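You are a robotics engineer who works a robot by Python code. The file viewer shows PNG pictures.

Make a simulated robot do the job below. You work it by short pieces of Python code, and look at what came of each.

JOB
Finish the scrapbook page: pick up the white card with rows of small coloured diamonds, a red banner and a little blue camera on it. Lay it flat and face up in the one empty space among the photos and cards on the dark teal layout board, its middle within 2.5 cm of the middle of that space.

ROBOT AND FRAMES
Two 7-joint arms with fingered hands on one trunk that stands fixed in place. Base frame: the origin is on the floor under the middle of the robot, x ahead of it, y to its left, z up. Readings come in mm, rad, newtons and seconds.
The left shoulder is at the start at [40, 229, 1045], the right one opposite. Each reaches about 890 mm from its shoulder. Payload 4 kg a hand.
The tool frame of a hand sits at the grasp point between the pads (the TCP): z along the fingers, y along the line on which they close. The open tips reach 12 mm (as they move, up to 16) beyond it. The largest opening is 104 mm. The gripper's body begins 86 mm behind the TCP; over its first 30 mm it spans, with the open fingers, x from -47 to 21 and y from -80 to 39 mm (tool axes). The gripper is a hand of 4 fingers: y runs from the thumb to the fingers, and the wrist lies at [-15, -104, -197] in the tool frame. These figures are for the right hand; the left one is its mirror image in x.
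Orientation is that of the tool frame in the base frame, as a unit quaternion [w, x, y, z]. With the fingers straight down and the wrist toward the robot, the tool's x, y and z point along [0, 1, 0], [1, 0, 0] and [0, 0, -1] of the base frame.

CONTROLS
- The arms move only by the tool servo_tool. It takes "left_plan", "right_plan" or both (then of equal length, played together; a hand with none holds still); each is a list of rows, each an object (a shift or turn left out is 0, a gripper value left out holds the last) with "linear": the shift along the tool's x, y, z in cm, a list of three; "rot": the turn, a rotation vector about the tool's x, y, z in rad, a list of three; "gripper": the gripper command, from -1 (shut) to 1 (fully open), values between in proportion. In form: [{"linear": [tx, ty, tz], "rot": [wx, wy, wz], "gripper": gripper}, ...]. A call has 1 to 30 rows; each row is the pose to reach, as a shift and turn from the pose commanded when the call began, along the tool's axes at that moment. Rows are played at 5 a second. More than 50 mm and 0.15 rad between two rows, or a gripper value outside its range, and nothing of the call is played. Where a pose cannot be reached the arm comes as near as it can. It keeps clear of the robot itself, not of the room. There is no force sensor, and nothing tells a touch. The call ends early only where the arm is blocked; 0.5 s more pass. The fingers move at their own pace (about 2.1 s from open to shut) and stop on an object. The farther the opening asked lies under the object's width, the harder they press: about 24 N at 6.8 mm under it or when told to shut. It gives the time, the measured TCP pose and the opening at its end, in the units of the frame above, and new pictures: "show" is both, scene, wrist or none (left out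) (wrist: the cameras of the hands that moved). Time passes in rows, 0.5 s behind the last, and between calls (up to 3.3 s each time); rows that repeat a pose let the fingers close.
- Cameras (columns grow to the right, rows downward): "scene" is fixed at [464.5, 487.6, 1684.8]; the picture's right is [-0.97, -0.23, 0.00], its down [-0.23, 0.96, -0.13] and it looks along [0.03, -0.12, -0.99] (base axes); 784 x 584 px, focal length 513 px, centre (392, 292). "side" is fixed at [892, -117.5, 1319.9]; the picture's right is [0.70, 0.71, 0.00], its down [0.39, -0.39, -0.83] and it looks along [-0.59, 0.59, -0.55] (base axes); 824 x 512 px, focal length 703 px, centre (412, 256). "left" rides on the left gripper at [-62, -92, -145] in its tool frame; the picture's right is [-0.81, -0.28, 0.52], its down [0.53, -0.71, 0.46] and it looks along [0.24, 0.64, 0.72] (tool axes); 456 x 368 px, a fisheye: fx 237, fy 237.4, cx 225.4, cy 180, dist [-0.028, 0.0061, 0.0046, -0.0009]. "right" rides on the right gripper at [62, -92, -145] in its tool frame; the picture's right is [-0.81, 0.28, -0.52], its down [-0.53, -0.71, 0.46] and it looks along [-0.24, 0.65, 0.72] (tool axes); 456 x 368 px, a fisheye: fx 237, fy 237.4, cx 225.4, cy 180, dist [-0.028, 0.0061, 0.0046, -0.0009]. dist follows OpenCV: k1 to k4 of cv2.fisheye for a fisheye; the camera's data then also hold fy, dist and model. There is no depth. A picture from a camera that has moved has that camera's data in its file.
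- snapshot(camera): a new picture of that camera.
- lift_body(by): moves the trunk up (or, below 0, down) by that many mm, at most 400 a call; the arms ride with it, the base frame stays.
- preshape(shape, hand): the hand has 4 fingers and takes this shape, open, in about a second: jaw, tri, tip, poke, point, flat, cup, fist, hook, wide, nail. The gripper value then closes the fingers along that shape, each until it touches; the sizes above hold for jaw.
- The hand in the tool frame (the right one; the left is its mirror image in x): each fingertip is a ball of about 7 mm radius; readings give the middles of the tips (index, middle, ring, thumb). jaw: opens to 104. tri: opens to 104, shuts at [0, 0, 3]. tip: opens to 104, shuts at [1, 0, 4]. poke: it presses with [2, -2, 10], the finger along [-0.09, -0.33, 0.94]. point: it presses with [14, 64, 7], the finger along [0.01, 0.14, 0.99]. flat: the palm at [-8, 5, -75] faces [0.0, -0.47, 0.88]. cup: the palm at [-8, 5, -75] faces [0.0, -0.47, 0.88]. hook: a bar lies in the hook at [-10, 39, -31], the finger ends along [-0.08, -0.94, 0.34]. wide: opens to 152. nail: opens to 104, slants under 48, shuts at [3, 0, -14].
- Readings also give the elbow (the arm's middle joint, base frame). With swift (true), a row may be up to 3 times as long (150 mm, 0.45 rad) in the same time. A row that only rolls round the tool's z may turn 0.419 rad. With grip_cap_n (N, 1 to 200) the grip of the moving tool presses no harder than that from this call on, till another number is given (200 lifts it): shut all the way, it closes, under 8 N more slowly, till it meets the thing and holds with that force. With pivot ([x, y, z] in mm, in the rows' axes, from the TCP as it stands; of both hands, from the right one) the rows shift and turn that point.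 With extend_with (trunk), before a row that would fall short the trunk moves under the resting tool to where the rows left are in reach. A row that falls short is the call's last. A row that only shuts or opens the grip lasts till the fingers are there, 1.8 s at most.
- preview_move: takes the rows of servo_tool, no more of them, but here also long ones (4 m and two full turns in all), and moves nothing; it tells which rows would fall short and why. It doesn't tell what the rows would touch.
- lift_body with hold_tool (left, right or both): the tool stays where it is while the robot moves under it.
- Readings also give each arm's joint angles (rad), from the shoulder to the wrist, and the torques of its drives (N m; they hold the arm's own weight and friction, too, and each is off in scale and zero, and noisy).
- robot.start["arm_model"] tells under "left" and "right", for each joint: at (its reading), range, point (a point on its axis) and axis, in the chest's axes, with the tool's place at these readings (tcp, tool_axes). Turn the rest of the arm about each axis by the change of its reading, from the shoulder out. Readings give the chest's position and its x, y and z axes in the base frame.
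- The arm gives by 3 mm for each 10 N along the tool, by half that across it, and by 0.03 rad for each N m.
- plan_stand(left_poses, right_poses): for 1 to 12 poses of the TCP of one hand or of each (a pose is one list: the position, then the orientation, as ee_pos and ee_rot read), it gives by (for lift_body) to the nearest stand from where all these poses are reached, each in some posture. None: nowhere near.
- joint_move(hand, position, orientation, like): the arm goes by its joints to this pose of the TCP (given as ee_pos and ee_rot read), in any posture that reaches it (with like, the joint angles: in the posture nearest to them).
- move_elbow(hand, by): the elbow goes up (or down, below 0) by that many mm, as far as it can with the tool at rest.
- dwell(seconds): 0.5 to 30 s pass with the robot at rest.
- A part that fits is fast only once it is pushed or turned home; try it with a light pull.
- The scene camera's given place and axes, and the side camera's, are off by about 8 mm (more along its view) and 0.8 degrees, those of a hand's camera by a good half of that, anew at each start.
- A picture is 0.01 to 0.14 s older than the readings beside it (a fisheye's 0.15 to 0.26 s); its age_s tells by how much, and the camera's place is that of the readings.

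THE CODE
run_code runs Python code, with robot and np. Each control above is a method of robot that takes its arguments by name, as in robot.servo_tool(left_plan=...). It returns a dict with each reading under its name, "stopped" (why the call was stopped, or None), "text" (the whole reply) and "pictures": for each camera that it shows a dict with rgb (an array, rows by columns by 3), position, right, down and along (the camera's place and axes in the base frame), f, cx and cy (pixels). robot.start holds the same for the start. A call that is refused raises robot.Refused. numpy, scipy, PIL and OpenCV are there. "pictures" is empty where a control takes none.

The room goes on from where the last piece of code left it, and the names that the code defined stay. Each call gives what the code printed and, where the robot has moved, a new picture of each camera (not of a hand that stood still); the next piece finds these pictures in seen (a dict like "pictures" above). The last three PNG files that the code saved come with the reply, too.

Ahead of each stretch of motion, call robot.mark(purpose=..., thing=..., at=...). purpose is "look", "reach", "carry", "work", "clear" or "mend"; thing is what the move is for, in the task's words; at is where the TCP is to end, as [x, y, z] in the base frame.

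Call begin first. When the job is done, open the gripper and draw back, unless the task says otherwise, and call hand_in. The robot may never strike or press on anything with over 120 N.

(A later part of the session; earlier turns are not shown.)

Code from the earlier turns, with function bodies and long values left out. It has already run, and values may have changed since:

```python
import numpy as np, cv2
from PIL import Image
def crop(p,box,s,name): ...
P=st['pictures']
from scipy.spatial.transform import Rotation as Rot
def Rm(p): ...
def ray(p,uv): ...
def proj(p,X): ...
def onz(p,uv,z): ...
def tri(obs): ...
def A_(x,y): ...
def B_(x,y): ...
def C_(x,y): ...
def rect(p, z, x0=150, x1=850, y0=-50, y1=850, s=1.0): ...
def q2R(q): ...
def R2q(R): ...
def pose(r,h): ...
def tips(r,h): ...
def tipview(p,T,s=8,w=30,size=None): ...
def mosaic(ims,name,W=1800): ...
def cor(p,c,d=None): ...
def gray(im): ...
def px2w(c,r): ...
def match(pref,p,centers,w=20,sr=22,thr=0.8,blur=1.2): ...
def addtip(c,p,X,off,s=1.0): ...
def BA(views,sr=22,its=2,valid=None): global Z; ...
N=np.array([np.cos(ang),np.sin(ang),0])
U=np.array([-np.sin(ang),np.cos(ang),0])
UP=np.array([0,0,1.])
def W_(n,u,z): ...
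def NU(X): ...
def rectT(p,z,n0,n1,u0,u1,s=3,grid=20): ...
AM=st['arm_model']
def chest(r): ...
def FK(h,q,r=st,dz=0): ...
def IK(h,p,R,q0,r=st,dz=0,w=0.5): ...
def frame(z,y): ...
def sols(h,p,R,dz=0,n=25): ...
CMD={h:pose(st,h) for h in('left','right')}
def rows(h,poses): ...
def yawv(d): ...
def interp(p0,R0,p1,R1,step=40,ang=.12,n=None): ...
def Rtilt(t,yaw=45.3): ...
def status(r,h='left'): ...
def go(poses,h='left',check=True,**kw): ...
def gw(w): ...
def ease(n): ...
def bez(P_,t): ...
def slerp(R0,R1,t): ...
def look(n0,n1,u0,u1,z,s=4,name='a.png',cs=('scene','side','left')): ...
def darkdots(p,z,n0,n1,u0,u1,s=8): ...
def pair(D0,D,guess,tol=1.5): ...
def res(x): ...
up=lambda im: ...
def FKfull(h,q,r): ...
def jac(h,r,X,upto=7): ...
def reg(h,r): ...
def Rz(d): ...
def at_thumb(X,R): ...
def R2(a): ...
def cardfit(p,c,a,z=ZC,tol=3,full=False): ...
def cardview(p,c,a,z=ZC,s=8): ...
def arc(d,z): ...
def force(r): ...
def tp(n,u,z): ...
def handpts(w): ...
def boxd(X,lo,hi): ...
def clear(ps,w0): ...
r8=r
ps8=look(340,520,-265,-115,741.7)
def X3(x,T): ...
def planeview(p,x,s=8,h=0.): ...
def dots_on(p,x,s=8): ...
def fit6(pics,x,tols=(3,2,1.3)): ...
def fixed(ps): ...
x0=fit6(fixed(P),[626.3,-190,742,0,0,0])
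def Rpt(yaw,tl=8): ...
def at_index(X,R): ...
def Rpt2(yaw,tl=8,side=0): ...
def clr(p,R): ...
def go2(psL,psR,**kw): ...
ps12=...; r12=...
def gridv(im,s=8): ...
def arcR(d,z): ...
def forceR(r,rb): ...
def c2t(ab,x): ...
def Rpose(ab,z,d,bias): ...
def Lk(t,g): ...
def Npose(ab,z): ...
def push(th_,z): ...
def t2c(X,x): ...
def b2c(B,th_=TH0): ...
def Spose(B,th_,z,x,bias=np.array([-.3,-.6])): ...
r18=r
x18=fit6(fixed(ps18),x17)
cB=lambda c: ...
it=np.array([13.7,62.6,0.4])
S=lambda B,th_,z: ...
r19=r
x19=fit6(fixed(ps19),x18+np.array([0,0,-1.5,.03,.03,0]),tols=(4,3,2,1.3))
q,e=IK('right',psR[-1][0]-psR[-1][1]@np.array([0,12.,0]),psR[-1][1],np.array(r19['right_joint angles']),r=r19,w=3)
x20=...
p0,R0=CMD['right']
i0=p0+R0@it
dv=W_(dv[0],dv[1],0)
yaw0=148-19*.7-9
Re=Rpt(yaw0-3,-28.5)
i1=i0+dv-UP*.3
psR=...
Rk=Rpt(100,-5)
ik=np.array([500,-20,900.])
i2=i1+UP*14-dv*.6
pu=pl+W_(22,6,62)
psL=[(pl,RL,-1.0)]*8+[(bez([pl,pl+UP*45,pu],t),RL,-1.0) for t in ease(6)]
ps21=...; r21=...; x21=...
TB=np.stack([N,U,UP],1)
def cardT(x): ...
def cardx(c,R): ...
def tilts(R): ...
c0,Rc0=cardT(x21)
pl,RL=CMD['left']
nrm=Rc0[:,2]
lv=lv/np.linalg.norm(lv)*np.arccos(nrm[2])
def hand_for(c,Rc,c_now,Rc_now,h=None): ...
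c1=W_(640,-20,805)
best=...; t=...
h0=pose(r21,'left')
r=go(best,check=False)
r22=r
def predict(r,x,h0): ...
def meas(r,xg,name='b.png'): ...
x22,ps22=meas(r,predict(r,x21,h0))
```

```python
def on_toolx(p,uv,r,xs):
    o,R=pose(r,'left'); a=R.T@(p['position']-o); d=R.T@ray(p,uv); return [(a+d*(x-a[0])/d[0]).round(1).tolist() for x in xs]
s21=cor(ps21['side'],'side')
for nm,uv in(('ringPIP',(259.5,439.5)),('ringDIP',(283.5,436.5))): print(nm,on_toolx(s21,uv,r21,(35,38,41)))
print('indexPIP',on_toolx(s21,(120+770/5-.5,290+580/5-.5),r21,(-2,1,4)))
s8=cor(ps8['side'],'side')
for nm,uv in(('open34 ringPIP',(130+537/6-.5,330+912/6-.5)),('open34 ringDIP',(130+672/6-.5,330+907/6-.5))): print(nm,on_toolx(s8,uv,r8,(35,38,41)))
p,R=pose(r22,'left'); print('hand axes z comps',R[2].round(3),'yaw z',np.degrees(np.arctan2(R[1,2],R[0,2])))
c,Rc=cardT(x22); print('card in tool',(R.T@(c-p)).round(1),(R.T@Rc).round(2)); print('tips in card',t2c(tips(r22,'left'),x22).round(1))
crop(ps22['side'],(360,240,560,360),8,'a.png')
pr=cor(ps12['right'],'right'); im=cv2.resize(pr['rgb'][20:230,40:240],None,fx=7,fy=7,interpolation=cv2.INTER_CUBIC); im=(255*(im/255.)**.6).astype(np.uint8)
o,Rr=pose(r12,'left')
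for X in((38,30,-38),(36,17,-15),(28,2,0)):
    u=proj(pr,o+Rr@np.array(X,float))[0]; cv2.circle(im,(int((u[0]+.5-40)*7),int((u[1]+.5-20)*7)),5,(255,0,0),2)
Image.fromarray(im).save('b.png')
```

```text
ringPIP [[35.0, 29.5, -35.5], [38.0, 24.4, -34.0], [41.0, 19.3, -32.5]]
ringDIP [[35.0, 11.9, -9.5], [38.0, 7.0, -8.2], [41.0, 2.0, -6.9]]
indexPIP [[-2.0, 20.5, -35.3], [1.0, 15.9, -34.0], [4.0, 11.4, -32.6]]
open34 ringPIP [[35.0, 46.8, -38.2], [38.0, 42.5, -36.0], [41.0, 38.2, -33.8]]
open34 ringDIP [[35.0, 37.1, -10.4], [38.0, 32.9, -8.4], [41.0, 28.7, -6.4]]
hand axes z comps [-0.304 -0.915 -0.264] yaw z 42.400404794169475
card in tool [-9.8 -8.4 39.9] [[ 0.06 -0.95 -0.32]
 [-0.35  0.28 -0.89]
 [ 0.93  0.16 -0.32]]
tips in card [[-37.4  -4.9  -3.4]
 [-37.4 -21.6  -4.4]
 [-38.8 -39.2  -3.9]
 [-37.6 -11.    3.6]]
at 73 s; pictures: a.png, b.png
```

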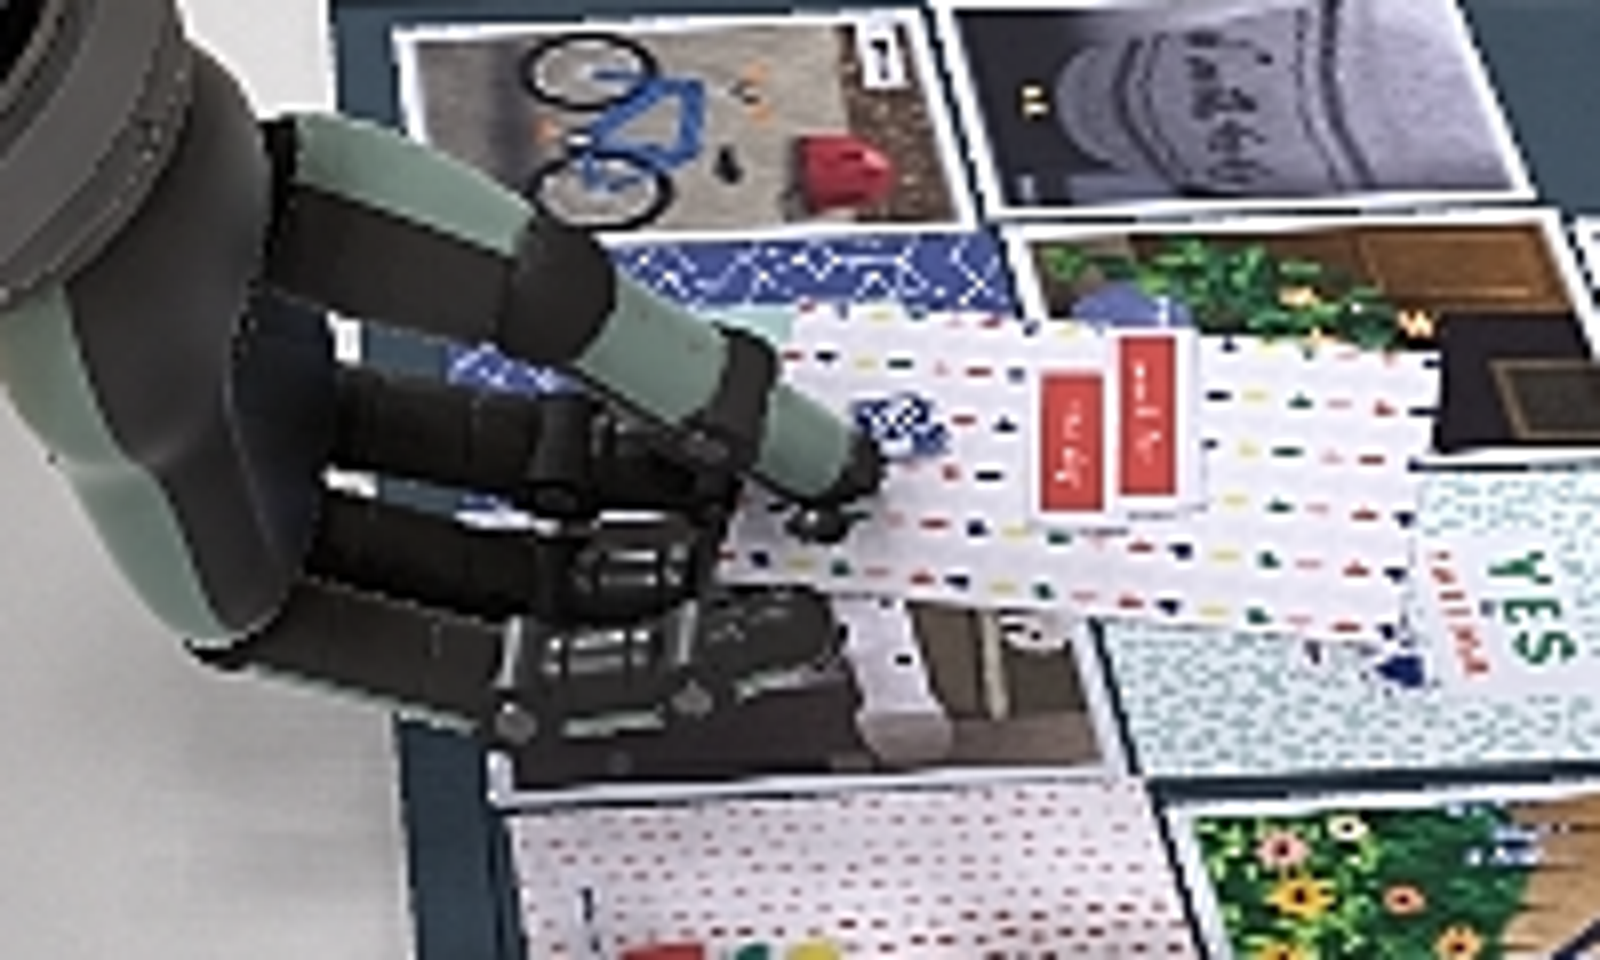

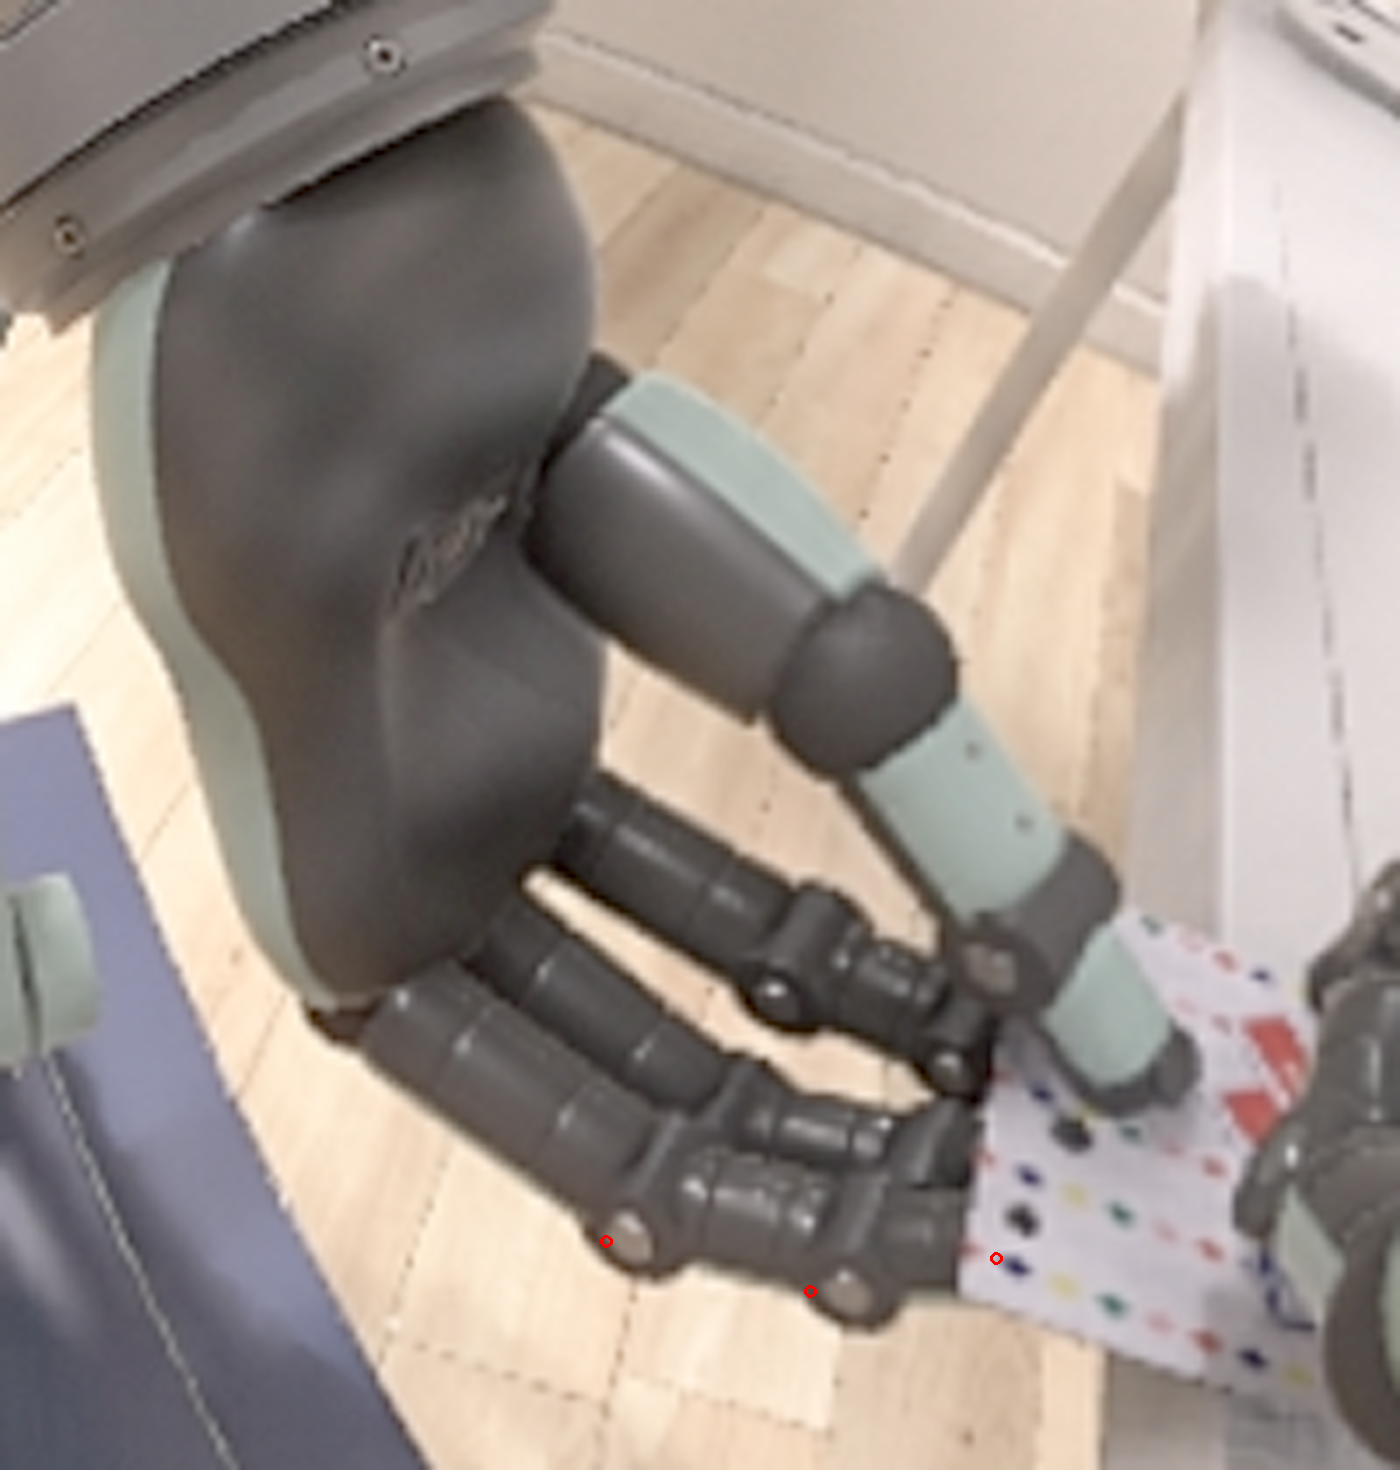

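```python
import inspect
x23,ps23=meas(r22,x22)
from PIL import Image
Image.fromarray(ps23['scene']['rgb']).resize((1568,1168),Image.LANCZOS).save('a.png')
Image.fromarray(ps23['side']['rgb']).resize((1648,1024),Image.LANCZOS).save('c.png')
```

```text
card [640.7 -19.8 805.1] rotvec deg (about n,u,z) [ -0.8  -3.2 -12.5] [25, 23] 0.13
far-up 3.3  left-up -0.5  yaw 32.8
at 73 s; pictures: b.png, a.png, c.png
```

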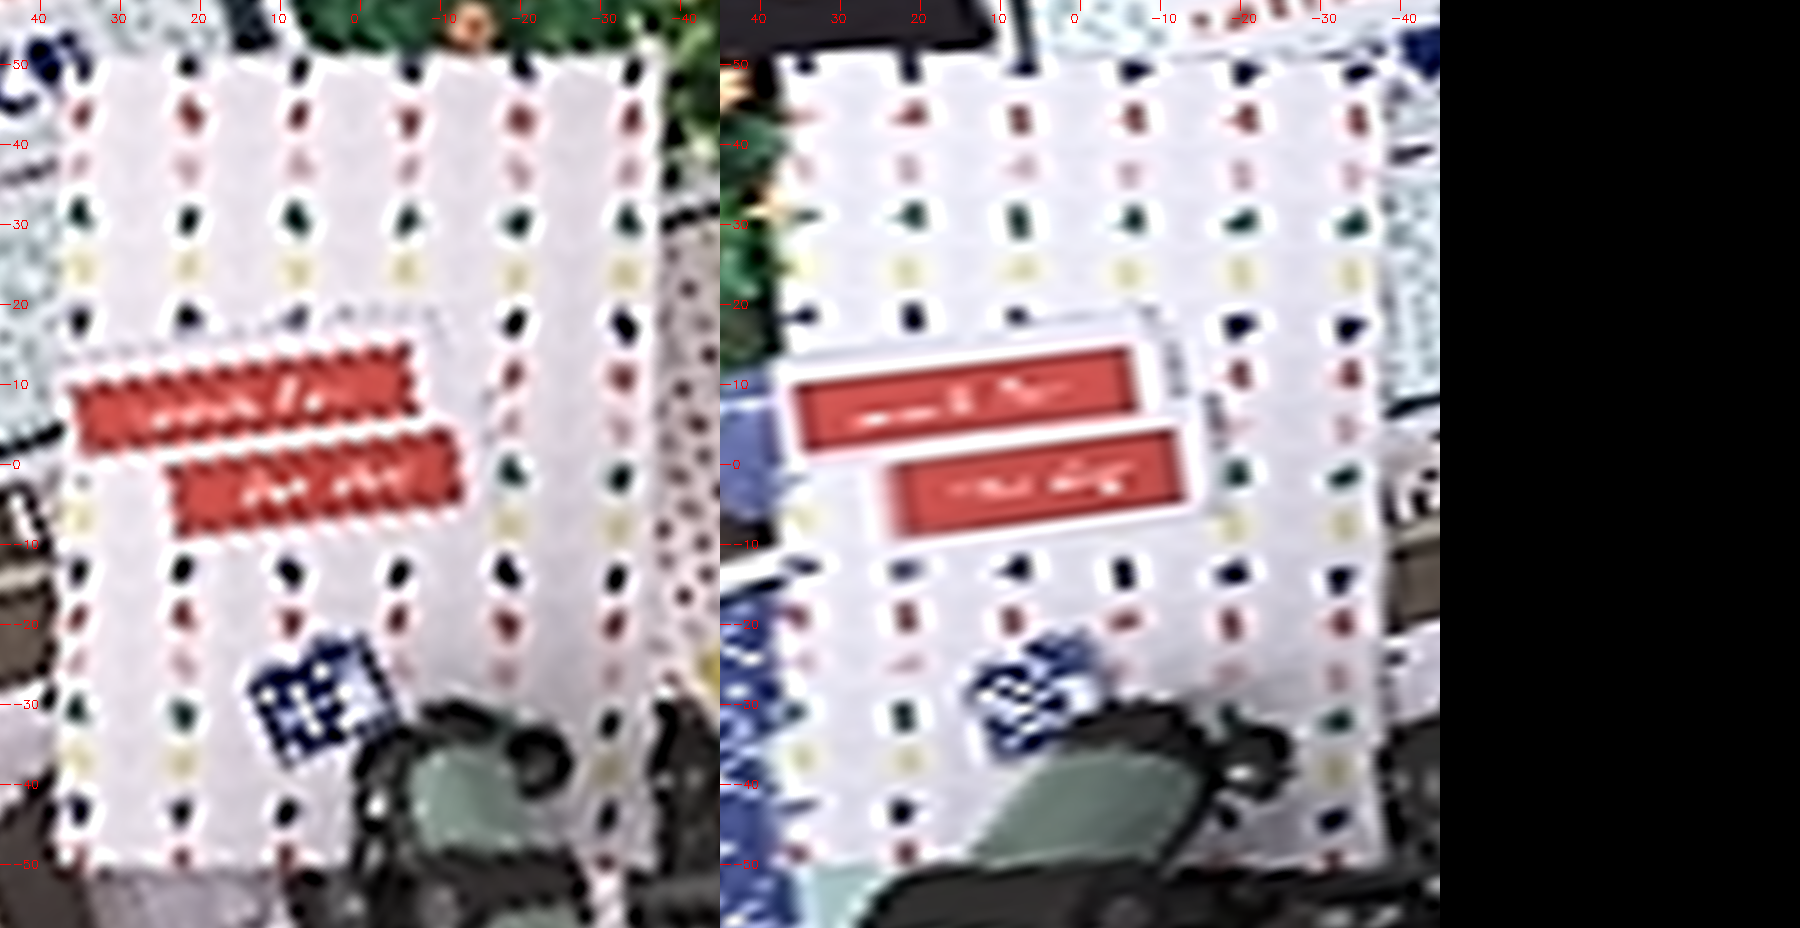

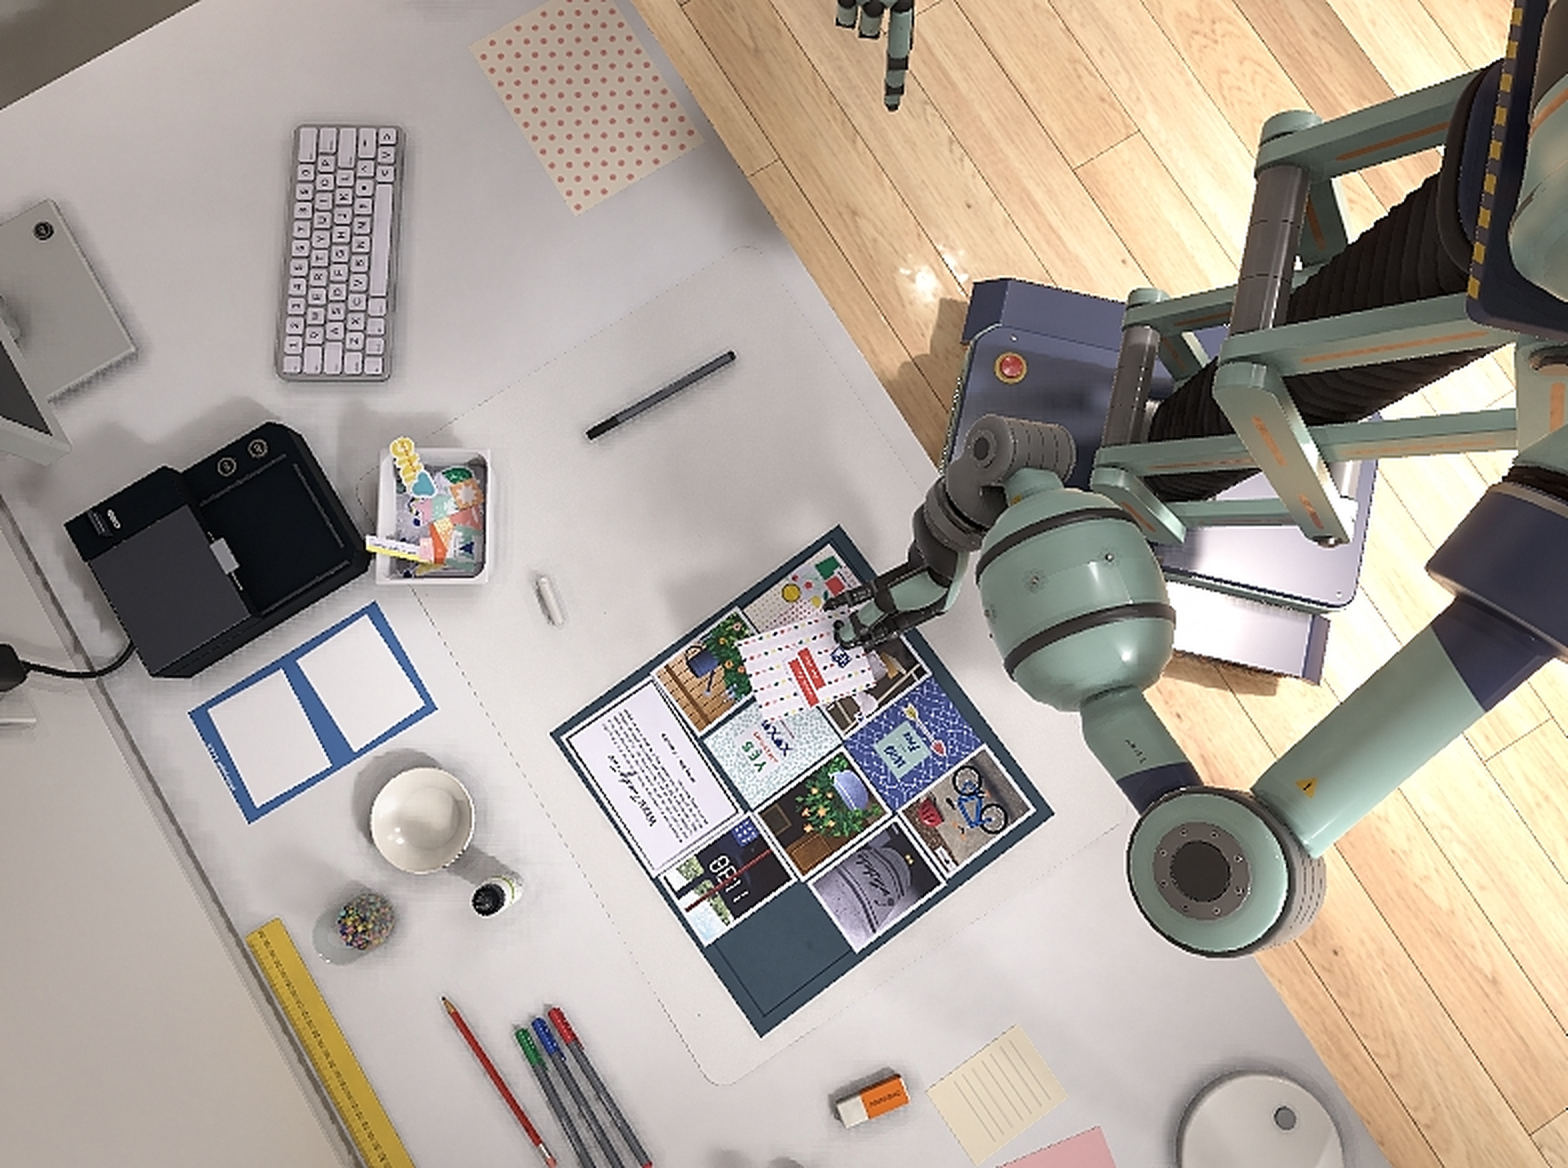

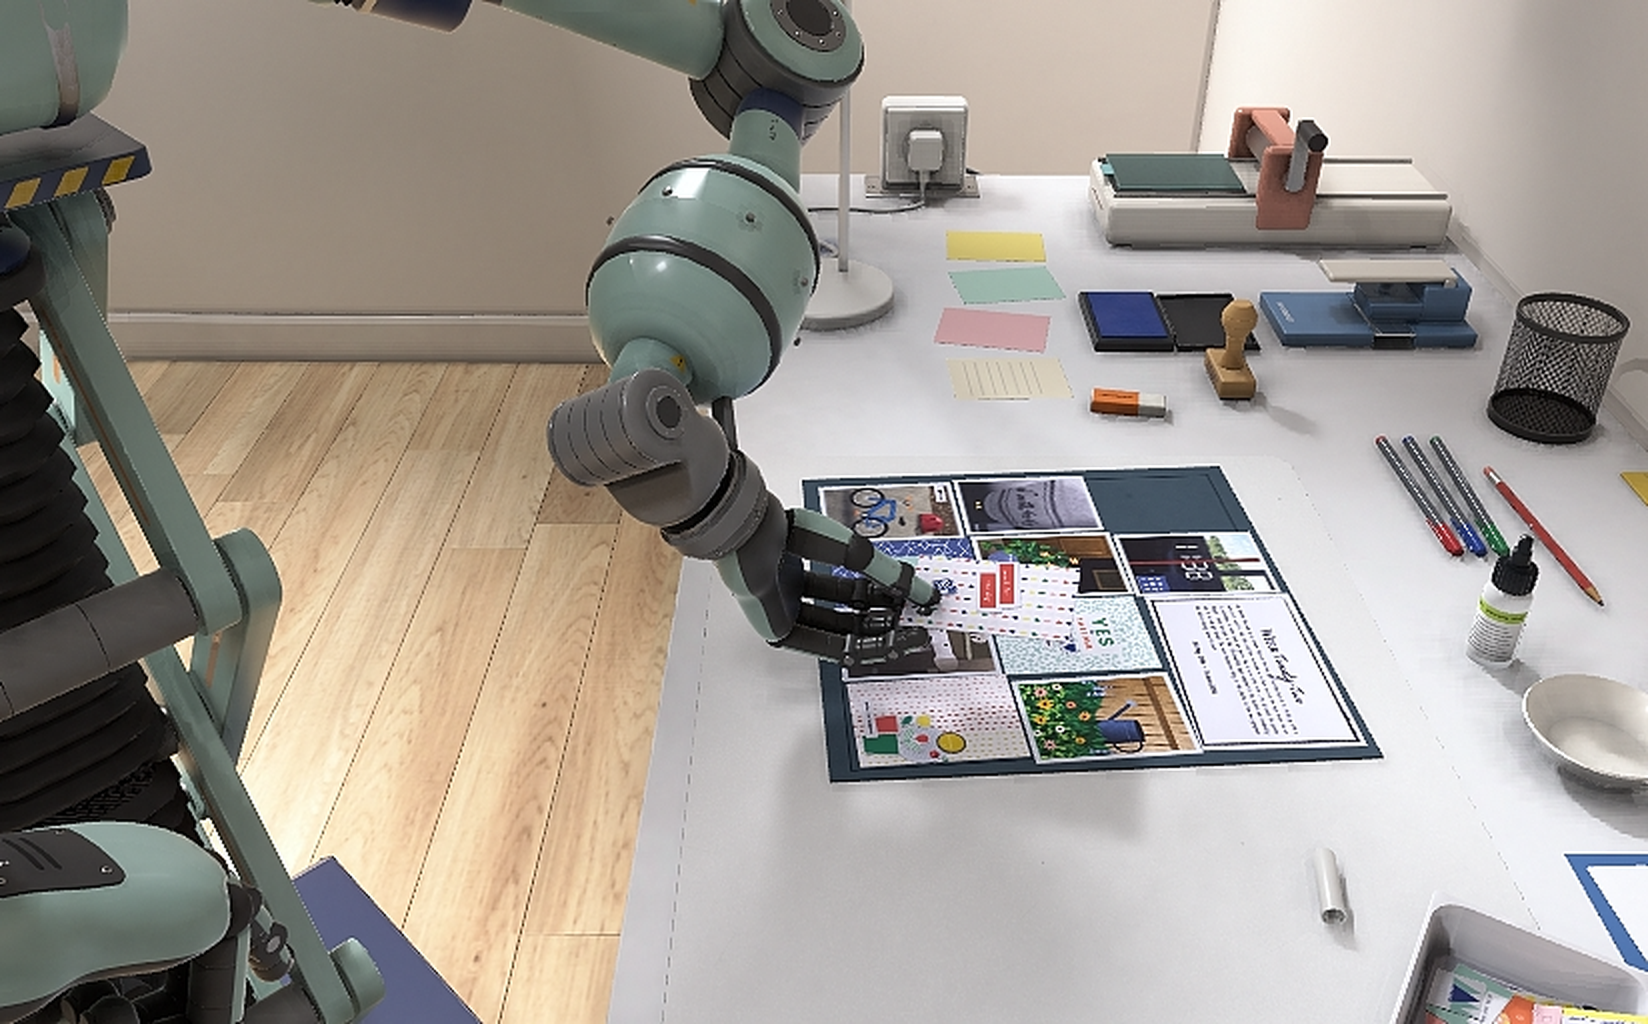

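```python
im=[rectT(cor(ps23[c],c),743.3,720,870,120,250,6) for c in('scene','side')]
mosaic(im,'a.png')
ZB=743.3
c0,Rc0=cardT(x23); pm,Rm=pose(r22,'left')
print('rel',Rm.T@(c0-pm),(Rm.T@Rc0).round(3))
def Rcard(tau,rho,yaw):
    # tau: far edge down, rho: left side down
    return Rot.from_euler('ZYX',[yaw,tau,-rho],degrees=True).as_matrix()
def fingpts(w):
    f=w/34.
    pts=[]
    for xs,dz in(((-15,3),3),((2,20),4),((20,37),0)):
        for x in xs:
            pts+=[((x,27+16*f,-35+dz),9,1),((x,13+20*f,-9+dz),9,1),((x,30+4*f,-75),11,1)]
    pts+=[((-6,7+w/2,4),8.5,0),((11,7+w/2,4),8.5,0),((27.5,8+w/2,0),8.5,0)]
    return pts
def low(p,R,w):
    v=R[2]; out=[]
    for P_,r_,cyl in fingpts(w):
        out.append(p[2]+v@np.array(P_,float)-r_*(np.sqrt(1-v[0]**2) if cyl else 1))
    i=int(np.argmin(out)); return out[i]-ZB,fingpts(w)[i][0]
for tau,rho in[(8,4),(10,6),(11,8),(12,6),(13,5),(14,3),(12,8),(10,10)]:
    Rc=Rcard(tau,rho,47.5); c=W_(797,182,760)
    cor4=np.array([c+Rc@[a,b,0] for a,b in[(51,38),(51,-38),(-51,38),(-51,-38)]])
    c[2]-=cor4[:,2].min()-ZB; cor4[:,2]-=cor4[:,2].min()
    p,R,_=hand_for(c,Rc,c0,Rc0,h=(pm,Rm))
    print(tau,rho,'tilt %.1f'%np.degrees(np.arccos(Rc[2,2])),'corners',cor4[:,2].round(1),'tcp',NU(p).round(1),'v',R[2].round(2),'low',low(p,R,0))
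print(AM['left']['range'])
```

```text
rel [-9.84620139 -8.39543718 39.88308031] [[ 0.058 -0.947 -0.316]
 [-0.352  0.277 -0.894]
 [ 0.934  0.163 -0.317]]
8 4 tilt 8.9 corners [ 0.   5.2 14.2 19.4] tcp [758.7 167.2 761.5] v [-0.25 -0.85 -0.45] low (np.float64(-7.0872511432932015), (37, 27.0, -35))
10 6 tilt 11.6 corners [ 0.   7.8 17.7 25.5] tcp [759.1 167.3 766.3] v [-0.22 -0.84 -0.49] low (np.float64(-0.5163918071588114), (37, 13.0, -9))
11 8 tilt 13.6 corners [ 0.  10.4 19.5 29.8] tcp [759.4 167.4 769.6] v [-0.19 -0.84 -0.51] low (np.float64(4.140447566254579), (37, 13.0, -9))
12 6 tilt 13.4 corners [ 0.   7.8 21.2 29. ] tcp [759.5 167.3 769.4] v [-0.22 -0.83 -0.52] low (np.float64(3.024668486072187), (37, 13.0, -9))
13 5 tilt 13.9 corners [ 0.   6.5 22.9 29.4] tcp [759.6 167.3 770. ] v [-0.24 -0.81 -0.53] low (np.float64(3.3660853185948554), (37, 13.0, -9))
14 3 tilt 14.3 corners [ 0.   3.9 24.7 28.5] tcp [759.7 167.2 769.8] v [-0.27 -0.8  -0.54] low (np.float64(2.315049686284624), (37, 13.0, -9))
12 8 tilt 14.4 corners [ 0.  10.3 21.2 31.6] tcp [759.6 167.5 771.1] v [-0.19 -0.83 -0.52] low (np.float64(5.899056898227059), (37, 13.0, -9))
10 10 tilt 14.1 corners [ 0.  13.  17.7 30.7] tcp [759.2 167.6 769.8] v [-0.15 -0.85 -0.5 ] low (np.float64(5.290212005170929), (37, 13.0, -9))
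[[-1.15192, 2.96706], [-0.40143, 2.56563], [-2.56563, 2.56563], [0.03491, 2.51327], [-2.86234, 2.86234], [-2.00713, 2.00713], [-3.00197, 3.00197]]
at 73 s; pictures: a.png
```

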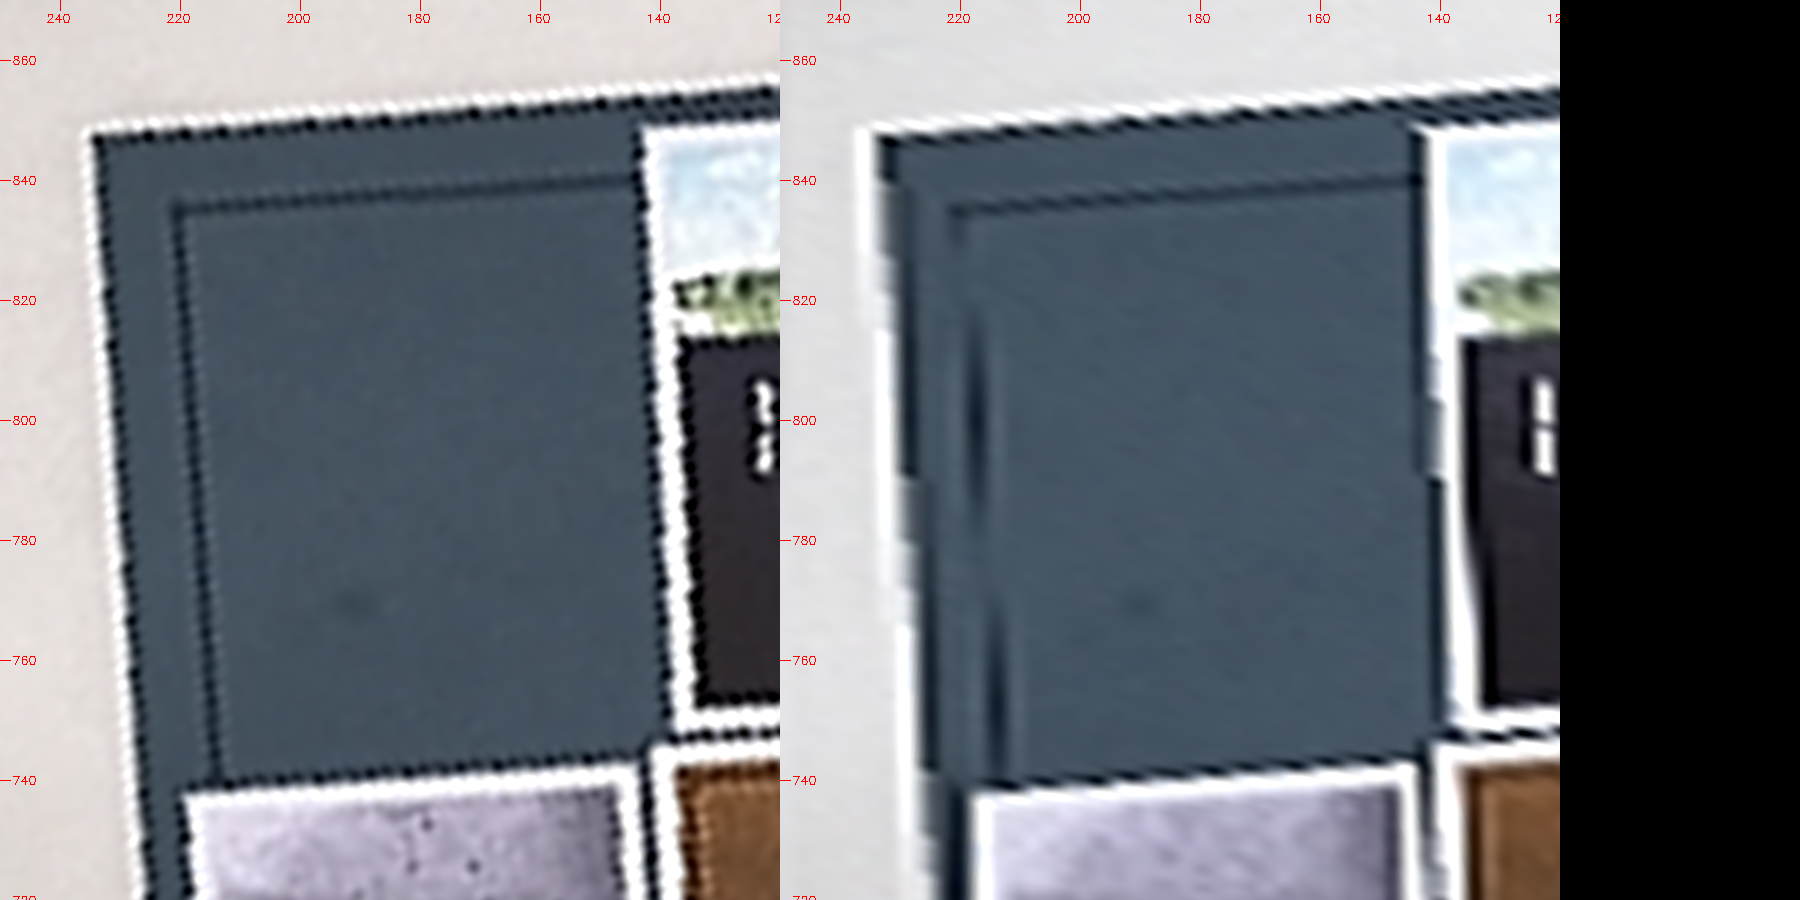

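```python
YAWC=47.8
def place_pose(tau,rho,gap,cn=797,cu=182.5,c_now=c0,Rc_now=Rc0,h=(pm,Rm)):
    Rc=Rcard(tau,rho,YAWC)
    far=W_(cn,cu,0)+51*yawv(YAWC)
    c=far-Rc[:,0]*51; c[2]=760
    cor4=np.array([c+Rc@[a,b,0] for a,b in[(51,38),(51,-38),(-51,38),(-51,-38)]])
    c[2]-=cor4[:,2].min()-ZB-gap
    return hand_for(c,Rc,c_now,Rc_now,h=h),c,Rc
(pT,RT,_),cT,RcT=place_pose(12,6,0.3)
def Rend(pitch,roll,yaw): return Rot.from_rotvec(np.radians(roll)*yawv(yaw)).as_matrix()@Rtilt(pitch,yaw)
def itip(w): return np.array([-6,7+w/2,4.])
def by_tip(R,w,xy,gap):
    p=np.r_[xy[:2],760.]-R@itip(w); p[2]=780; p[2]-=low(p,R,w)[0]-gap; return p
it0=pT+RT@itip(0); print('index tip',NU(it0),RT[2].round(2))
for pitch in(55,62,68):
  for yaw in(47.8,):
    RE=Rend(pitch,7,yaw); q=np.array(r22['left_joint angles']); print('pitch',pitch,RE[2].round(2),'angle',np.degrees(np.linalg.norm(Rot.from_matrix(RE@RT.T).as_rotvec())).round(1))
    keys=[(pT,RT)]+[(by_tip(slerp(RT,RE,t),40*t,it0,3),slerp(RT,RE,t)) for t in(.25,.5,.75,1)]
    keys+=[(by_tip(RE,40,it0-30*yawv(YAWC),3),RE)]
    for p,R in keys:
        q,e=IK('left',p-R@[0,12,0],R,q,r=r22,w=3); print('  ',NU(p).round(1),q.round(2),round(e,1))
    print(robot.preview_move(left_plan=rows('left',keys))['text'])
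```

```text
index tip [759.8925734  175.28457107 763.16907643] [-0.22 -0.83 -0.52]
pitch 55 [-0.12 -0.57 -0.81] angle 23.4
   [760.7 167.7 769.7] [ 0.81  1.36 -1.35  1.52  0.95 -1.09 -1.92] 0.1
   [764.5 167.3 771.6] [ 0.84  1.34 -1.32  1.43  1.1  -1.11 -2.06] 0.0
   [769.1 167.2 773.1] [ 0.86  1.31 -1.29  1.33  1.24 -1.16 -2.21] 0.0
   [774.3 167.4 774.2] [ 0.89  1.27 -1.27  1.2   1.36 -1.23 -2.35] 0.0
   [780.1 167.9 774.8] [ 0.92  1.21 -1.24  1.03  1.45 -1.32 -2.49] 0.0
   [750.1 166.6 774.8] [ 0.88  1.29 -1.25  1.22  1.45 -1.29 -2.38] 0.0
every row is in reach
left fingertips at the last pose, as now bent (base frame): [[403.0, 655.0, 766.0], [417.0, 644.0, 767.0], [431.0, 633.0, 771.0], [410.0, 654.0, 773.0]]
pitch 62 [-0.12 -0.47 -0.88] angle 30.3
   [760.7 167.7 769.7] [ 0.81  1.36 -1.35  1.52  0.95 -1.09 -1.92] 0.1
   [764.9 167.3 771.1] [ 0.84  1.33 -1.31  1.41  1.14 -1.13 -2.1 ] 0.0
   [770.  167.3 771.7] [ 0.87  1.28 -1.28  1.26  1.3  -1.21 -2.28] 0.0
   [775.8 167.6 772.3] [ 0.91  1.21 -1.25  1.06  1.42 -1.32 -2.45] 0.0
   [782.2 168.3 772.2] [ 0.97  1.1  -1.22  0.78  1.49 -1.44 -2.64] 0.1
   [752.2 167.  772.2] [ 0.91  1.2  -1.23  1.02  1.52 -1.41 -2.51] 0.0
every row is in reach
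left fingertips at the last pose, as now bent (base frame): [[404.0, 656.0, 764.0], [417.0, 645.0, 765.0], [432.0, 635.0, 769.0], [411.0, 656.0, 771.0]]
pitch 68 [-0.12 -0.37 -0.92] angle 36.2
   [760.7 167.7 769.7] [ 0.81  1.36 -1.35  1.52  0.95 -1.09 -1.92] 0.1
   [765.2 167.3 770.6] [ 0.85  1.32 -1.31  1.38  1.17 -1.15 -2.14] 0.0
   [770.7 167.4 770.9] [ 0.89  1.26 -1.27  1.19  1.34 -1.26 -2.34] 0.0
   [777.  167.9 771. ] [ 0.94  1.15 -1.23  0.92  1.45 -1.4  -2.55] 0.1
   [783.7 168.7 769.9] [ 1.06  0.92 -1.23  0.4   1.48 -1.55 -2.85] 0.3
   [753.8 167.4 769.9] [ 0.95  1.11 -1.22  0.81  1.54 -1.52 -2.63] 0.1
every row is in reach
left fingertips at the last pose, as now bent (base frame): [[404.0, 656.0, 762.0], [418.0, 646.0, 763.0], [433.0, 637.0, 766.0], [411.0, 658.0, 768.0]]
at 73 s; pictures: scene, side
```

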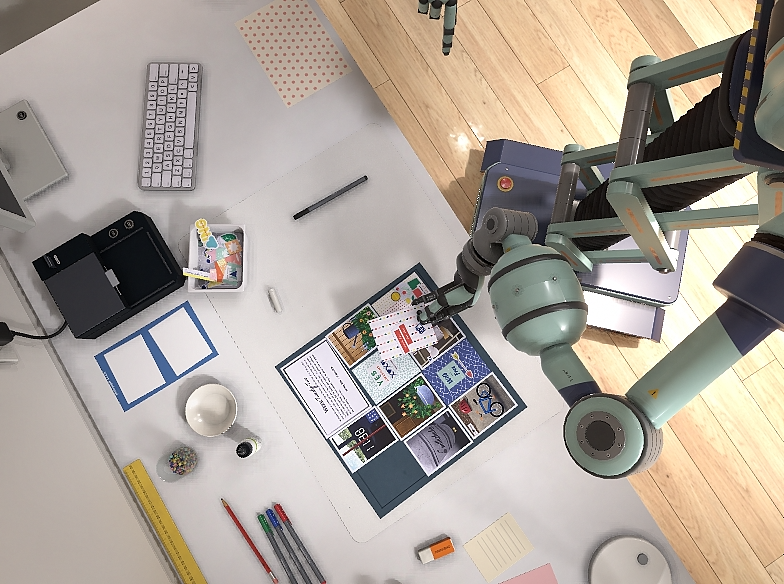

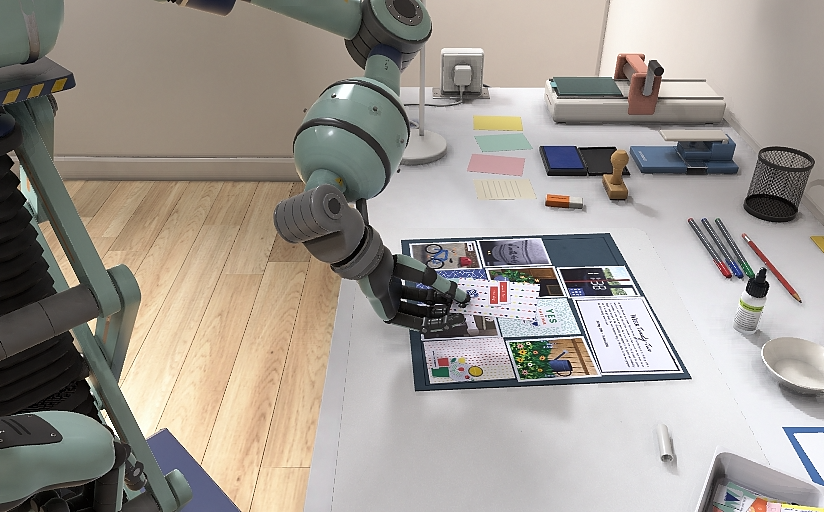

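```python
(p1,R1,_),c1,Rc1=place_pose(10,5,10,h=CMD['left'])
ps=[]
for t in ease(18):
    c=bez([c0,c0+(c1-c0)*np.array([.35,.35,0]),np.r_[(c0+(c1-c0)*.9)[:2],c0[2]-5],c1],t)
    s=np.clip((t-.45)/.55,0,1); s=s*s*(3-2*s)
    Rc=Rcard(-3.3+(10+3.3)*s,0.5+4.5*s,32.8+(YAWC-32.8)*t)
    ps.append(hand_for(c,Rc,c0,Rc0))
print([round(low(p,R,0)[0]) for p,R,_ in ps]); print(np.round([np.linalg.norm(ps[i+1][0]-ps[i][0]) for i in range(len(ps)-1)]))
print(NU(ps[-1][0]),NU(p1))
robot.mark(purpose='carry',thing='white card with diamonds, red banner and blue camera',at=p1.round(0).tolist())
r24=go(ps)
x24,ps24=meas(r24,predict(r24,x23,(pm,Rm)))
print(force(r24))
```

```text
[28, 28, 28, 27, 27, 26, 25, 23, 21, 21, 21, 22, 22, 21, 19, 16, 13, 10]
[11. 14. 16. 18. 19. 20. 21. 21. 20. 18. 16. 14. 12.  9.  7.  6.  4.]
[759.11615549 166.71009822 777.29531591] [759.11615549 166.71009822 777.29531591]
t 77.0 stopped None | tcp nu [759.1 167.2 775.5] meas-cmd [ 0.    0.51 -1.8 ] rot [-0.0029  0.0022 -0.0032] w 0.1
 q [0.836, 1.395, -1.431, 1.599, 0.874, -1.07, -1.813] elbow [107.3, 564.1, 1139.7] chest [15.5, 0.0, 1194.1]
 tau [8.61, 11.89, 8.54, -1.03, -0.4, -0.26, 0.09]
 tips tool [[-7.1, 5.0, 4.1], [9.8, 2.7, 2.8], [28.3, -1.6, -0.4], [-1.8, -2.1, 1.1]]
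 tips nu [[759.6, 175.7, 771.0], [760.7, 158.7, 769.5], [761.3, 139.5, 770.2], [761.0, 168.8, 777.2]]
Traceback (most recent call last):
  File "code54", line 12, in <module>
    x24,ps24=meas(r24,predict(r24,x23,(pm,Rm)))
             ~~~~^^^^^^^^^^^^^^^^^^^^^^^^^^^^^^
  File "code48", line 28, in meas
    x=fit6(fixed(ps),xg,tols=(5,4,3,2,1.3)); print(tilts(cardT(x)[1]))
           ~~~~~^^^^
  File "code27", line 30, in fixed
    def fixed(ps): return [cor(ps[c],c) for c in('scene','side')]
                           ~~~^^^^^^^^^
  File "code5", line 6, in cor
    R=Rm(p); q=dict(p); q['position']=p['position']+R@d[:3]; R2=R@Rot.from_rotvec(d[3:]).as_matrix()
TypeError: 'numpy.ndarray' object is not callable
at 77 s; pictures: scene, left, side
```

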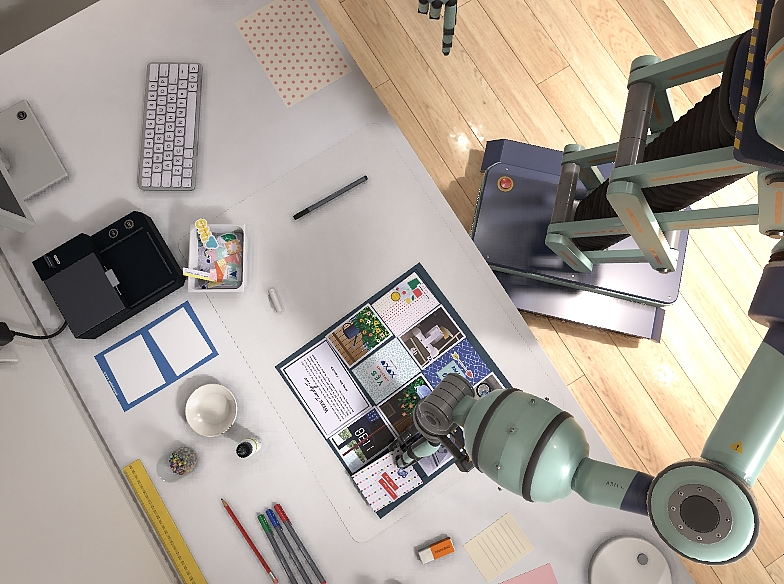

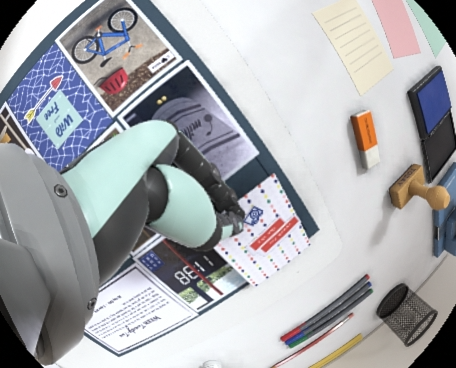

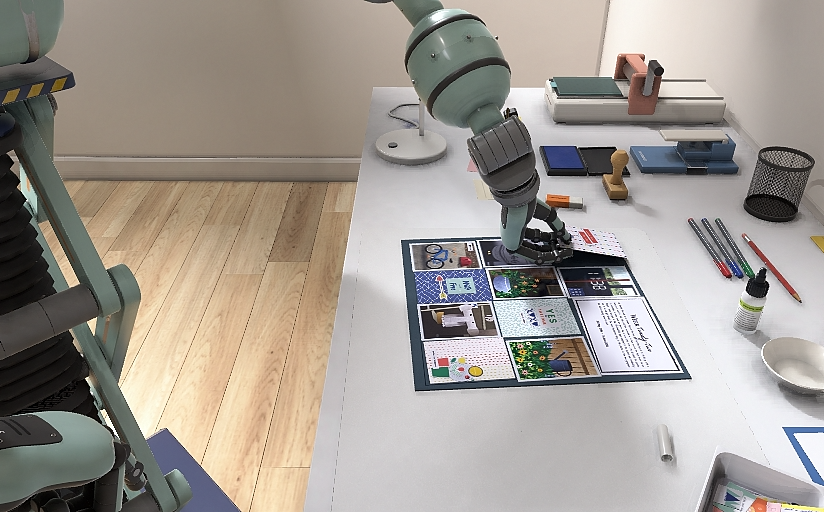

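```python
h22=(pm.copy(),Rm.copy())
def Rm(p): return np.array([p['right'],p['down'],p['along']],float).T
xg=predict(r24,x23,h22); print(xg[:3].round(1),tilts(cardT(xg)[1]))
x24,ps24=meas(r24,xg)
print(force(r24))
mosaic([crop(ps24['side'],(480,180,660,290),8,'c.png')],'c.png') if False else None
Image.fromarray(ps24['side']['rgb'][180:290,480:660]).resize((1440,880),Image.LANCZOS).save('c.png')
pl=robot.snapshot(camera='left')['pictures']['left']
Image.fromarray(pl['rgb'][110:310,140:340]).resize((1000,1000),Image.LANCZOS).save('a.png')
```

```text
[796.9 182.3 765.4] far-up -10.2  left-up -4.7  yaw 48.0
card [799.3 180.  764.2] rotvec deg (about n,u,z) [-3.6 10.8  1.7] [25, 20] 0.17
far-up -10.8  left-up -3.4  yaw 46.7
[ 0.4 -0.1  0.3]
at 77 s; pictures: b.png, c.png, a.png
```

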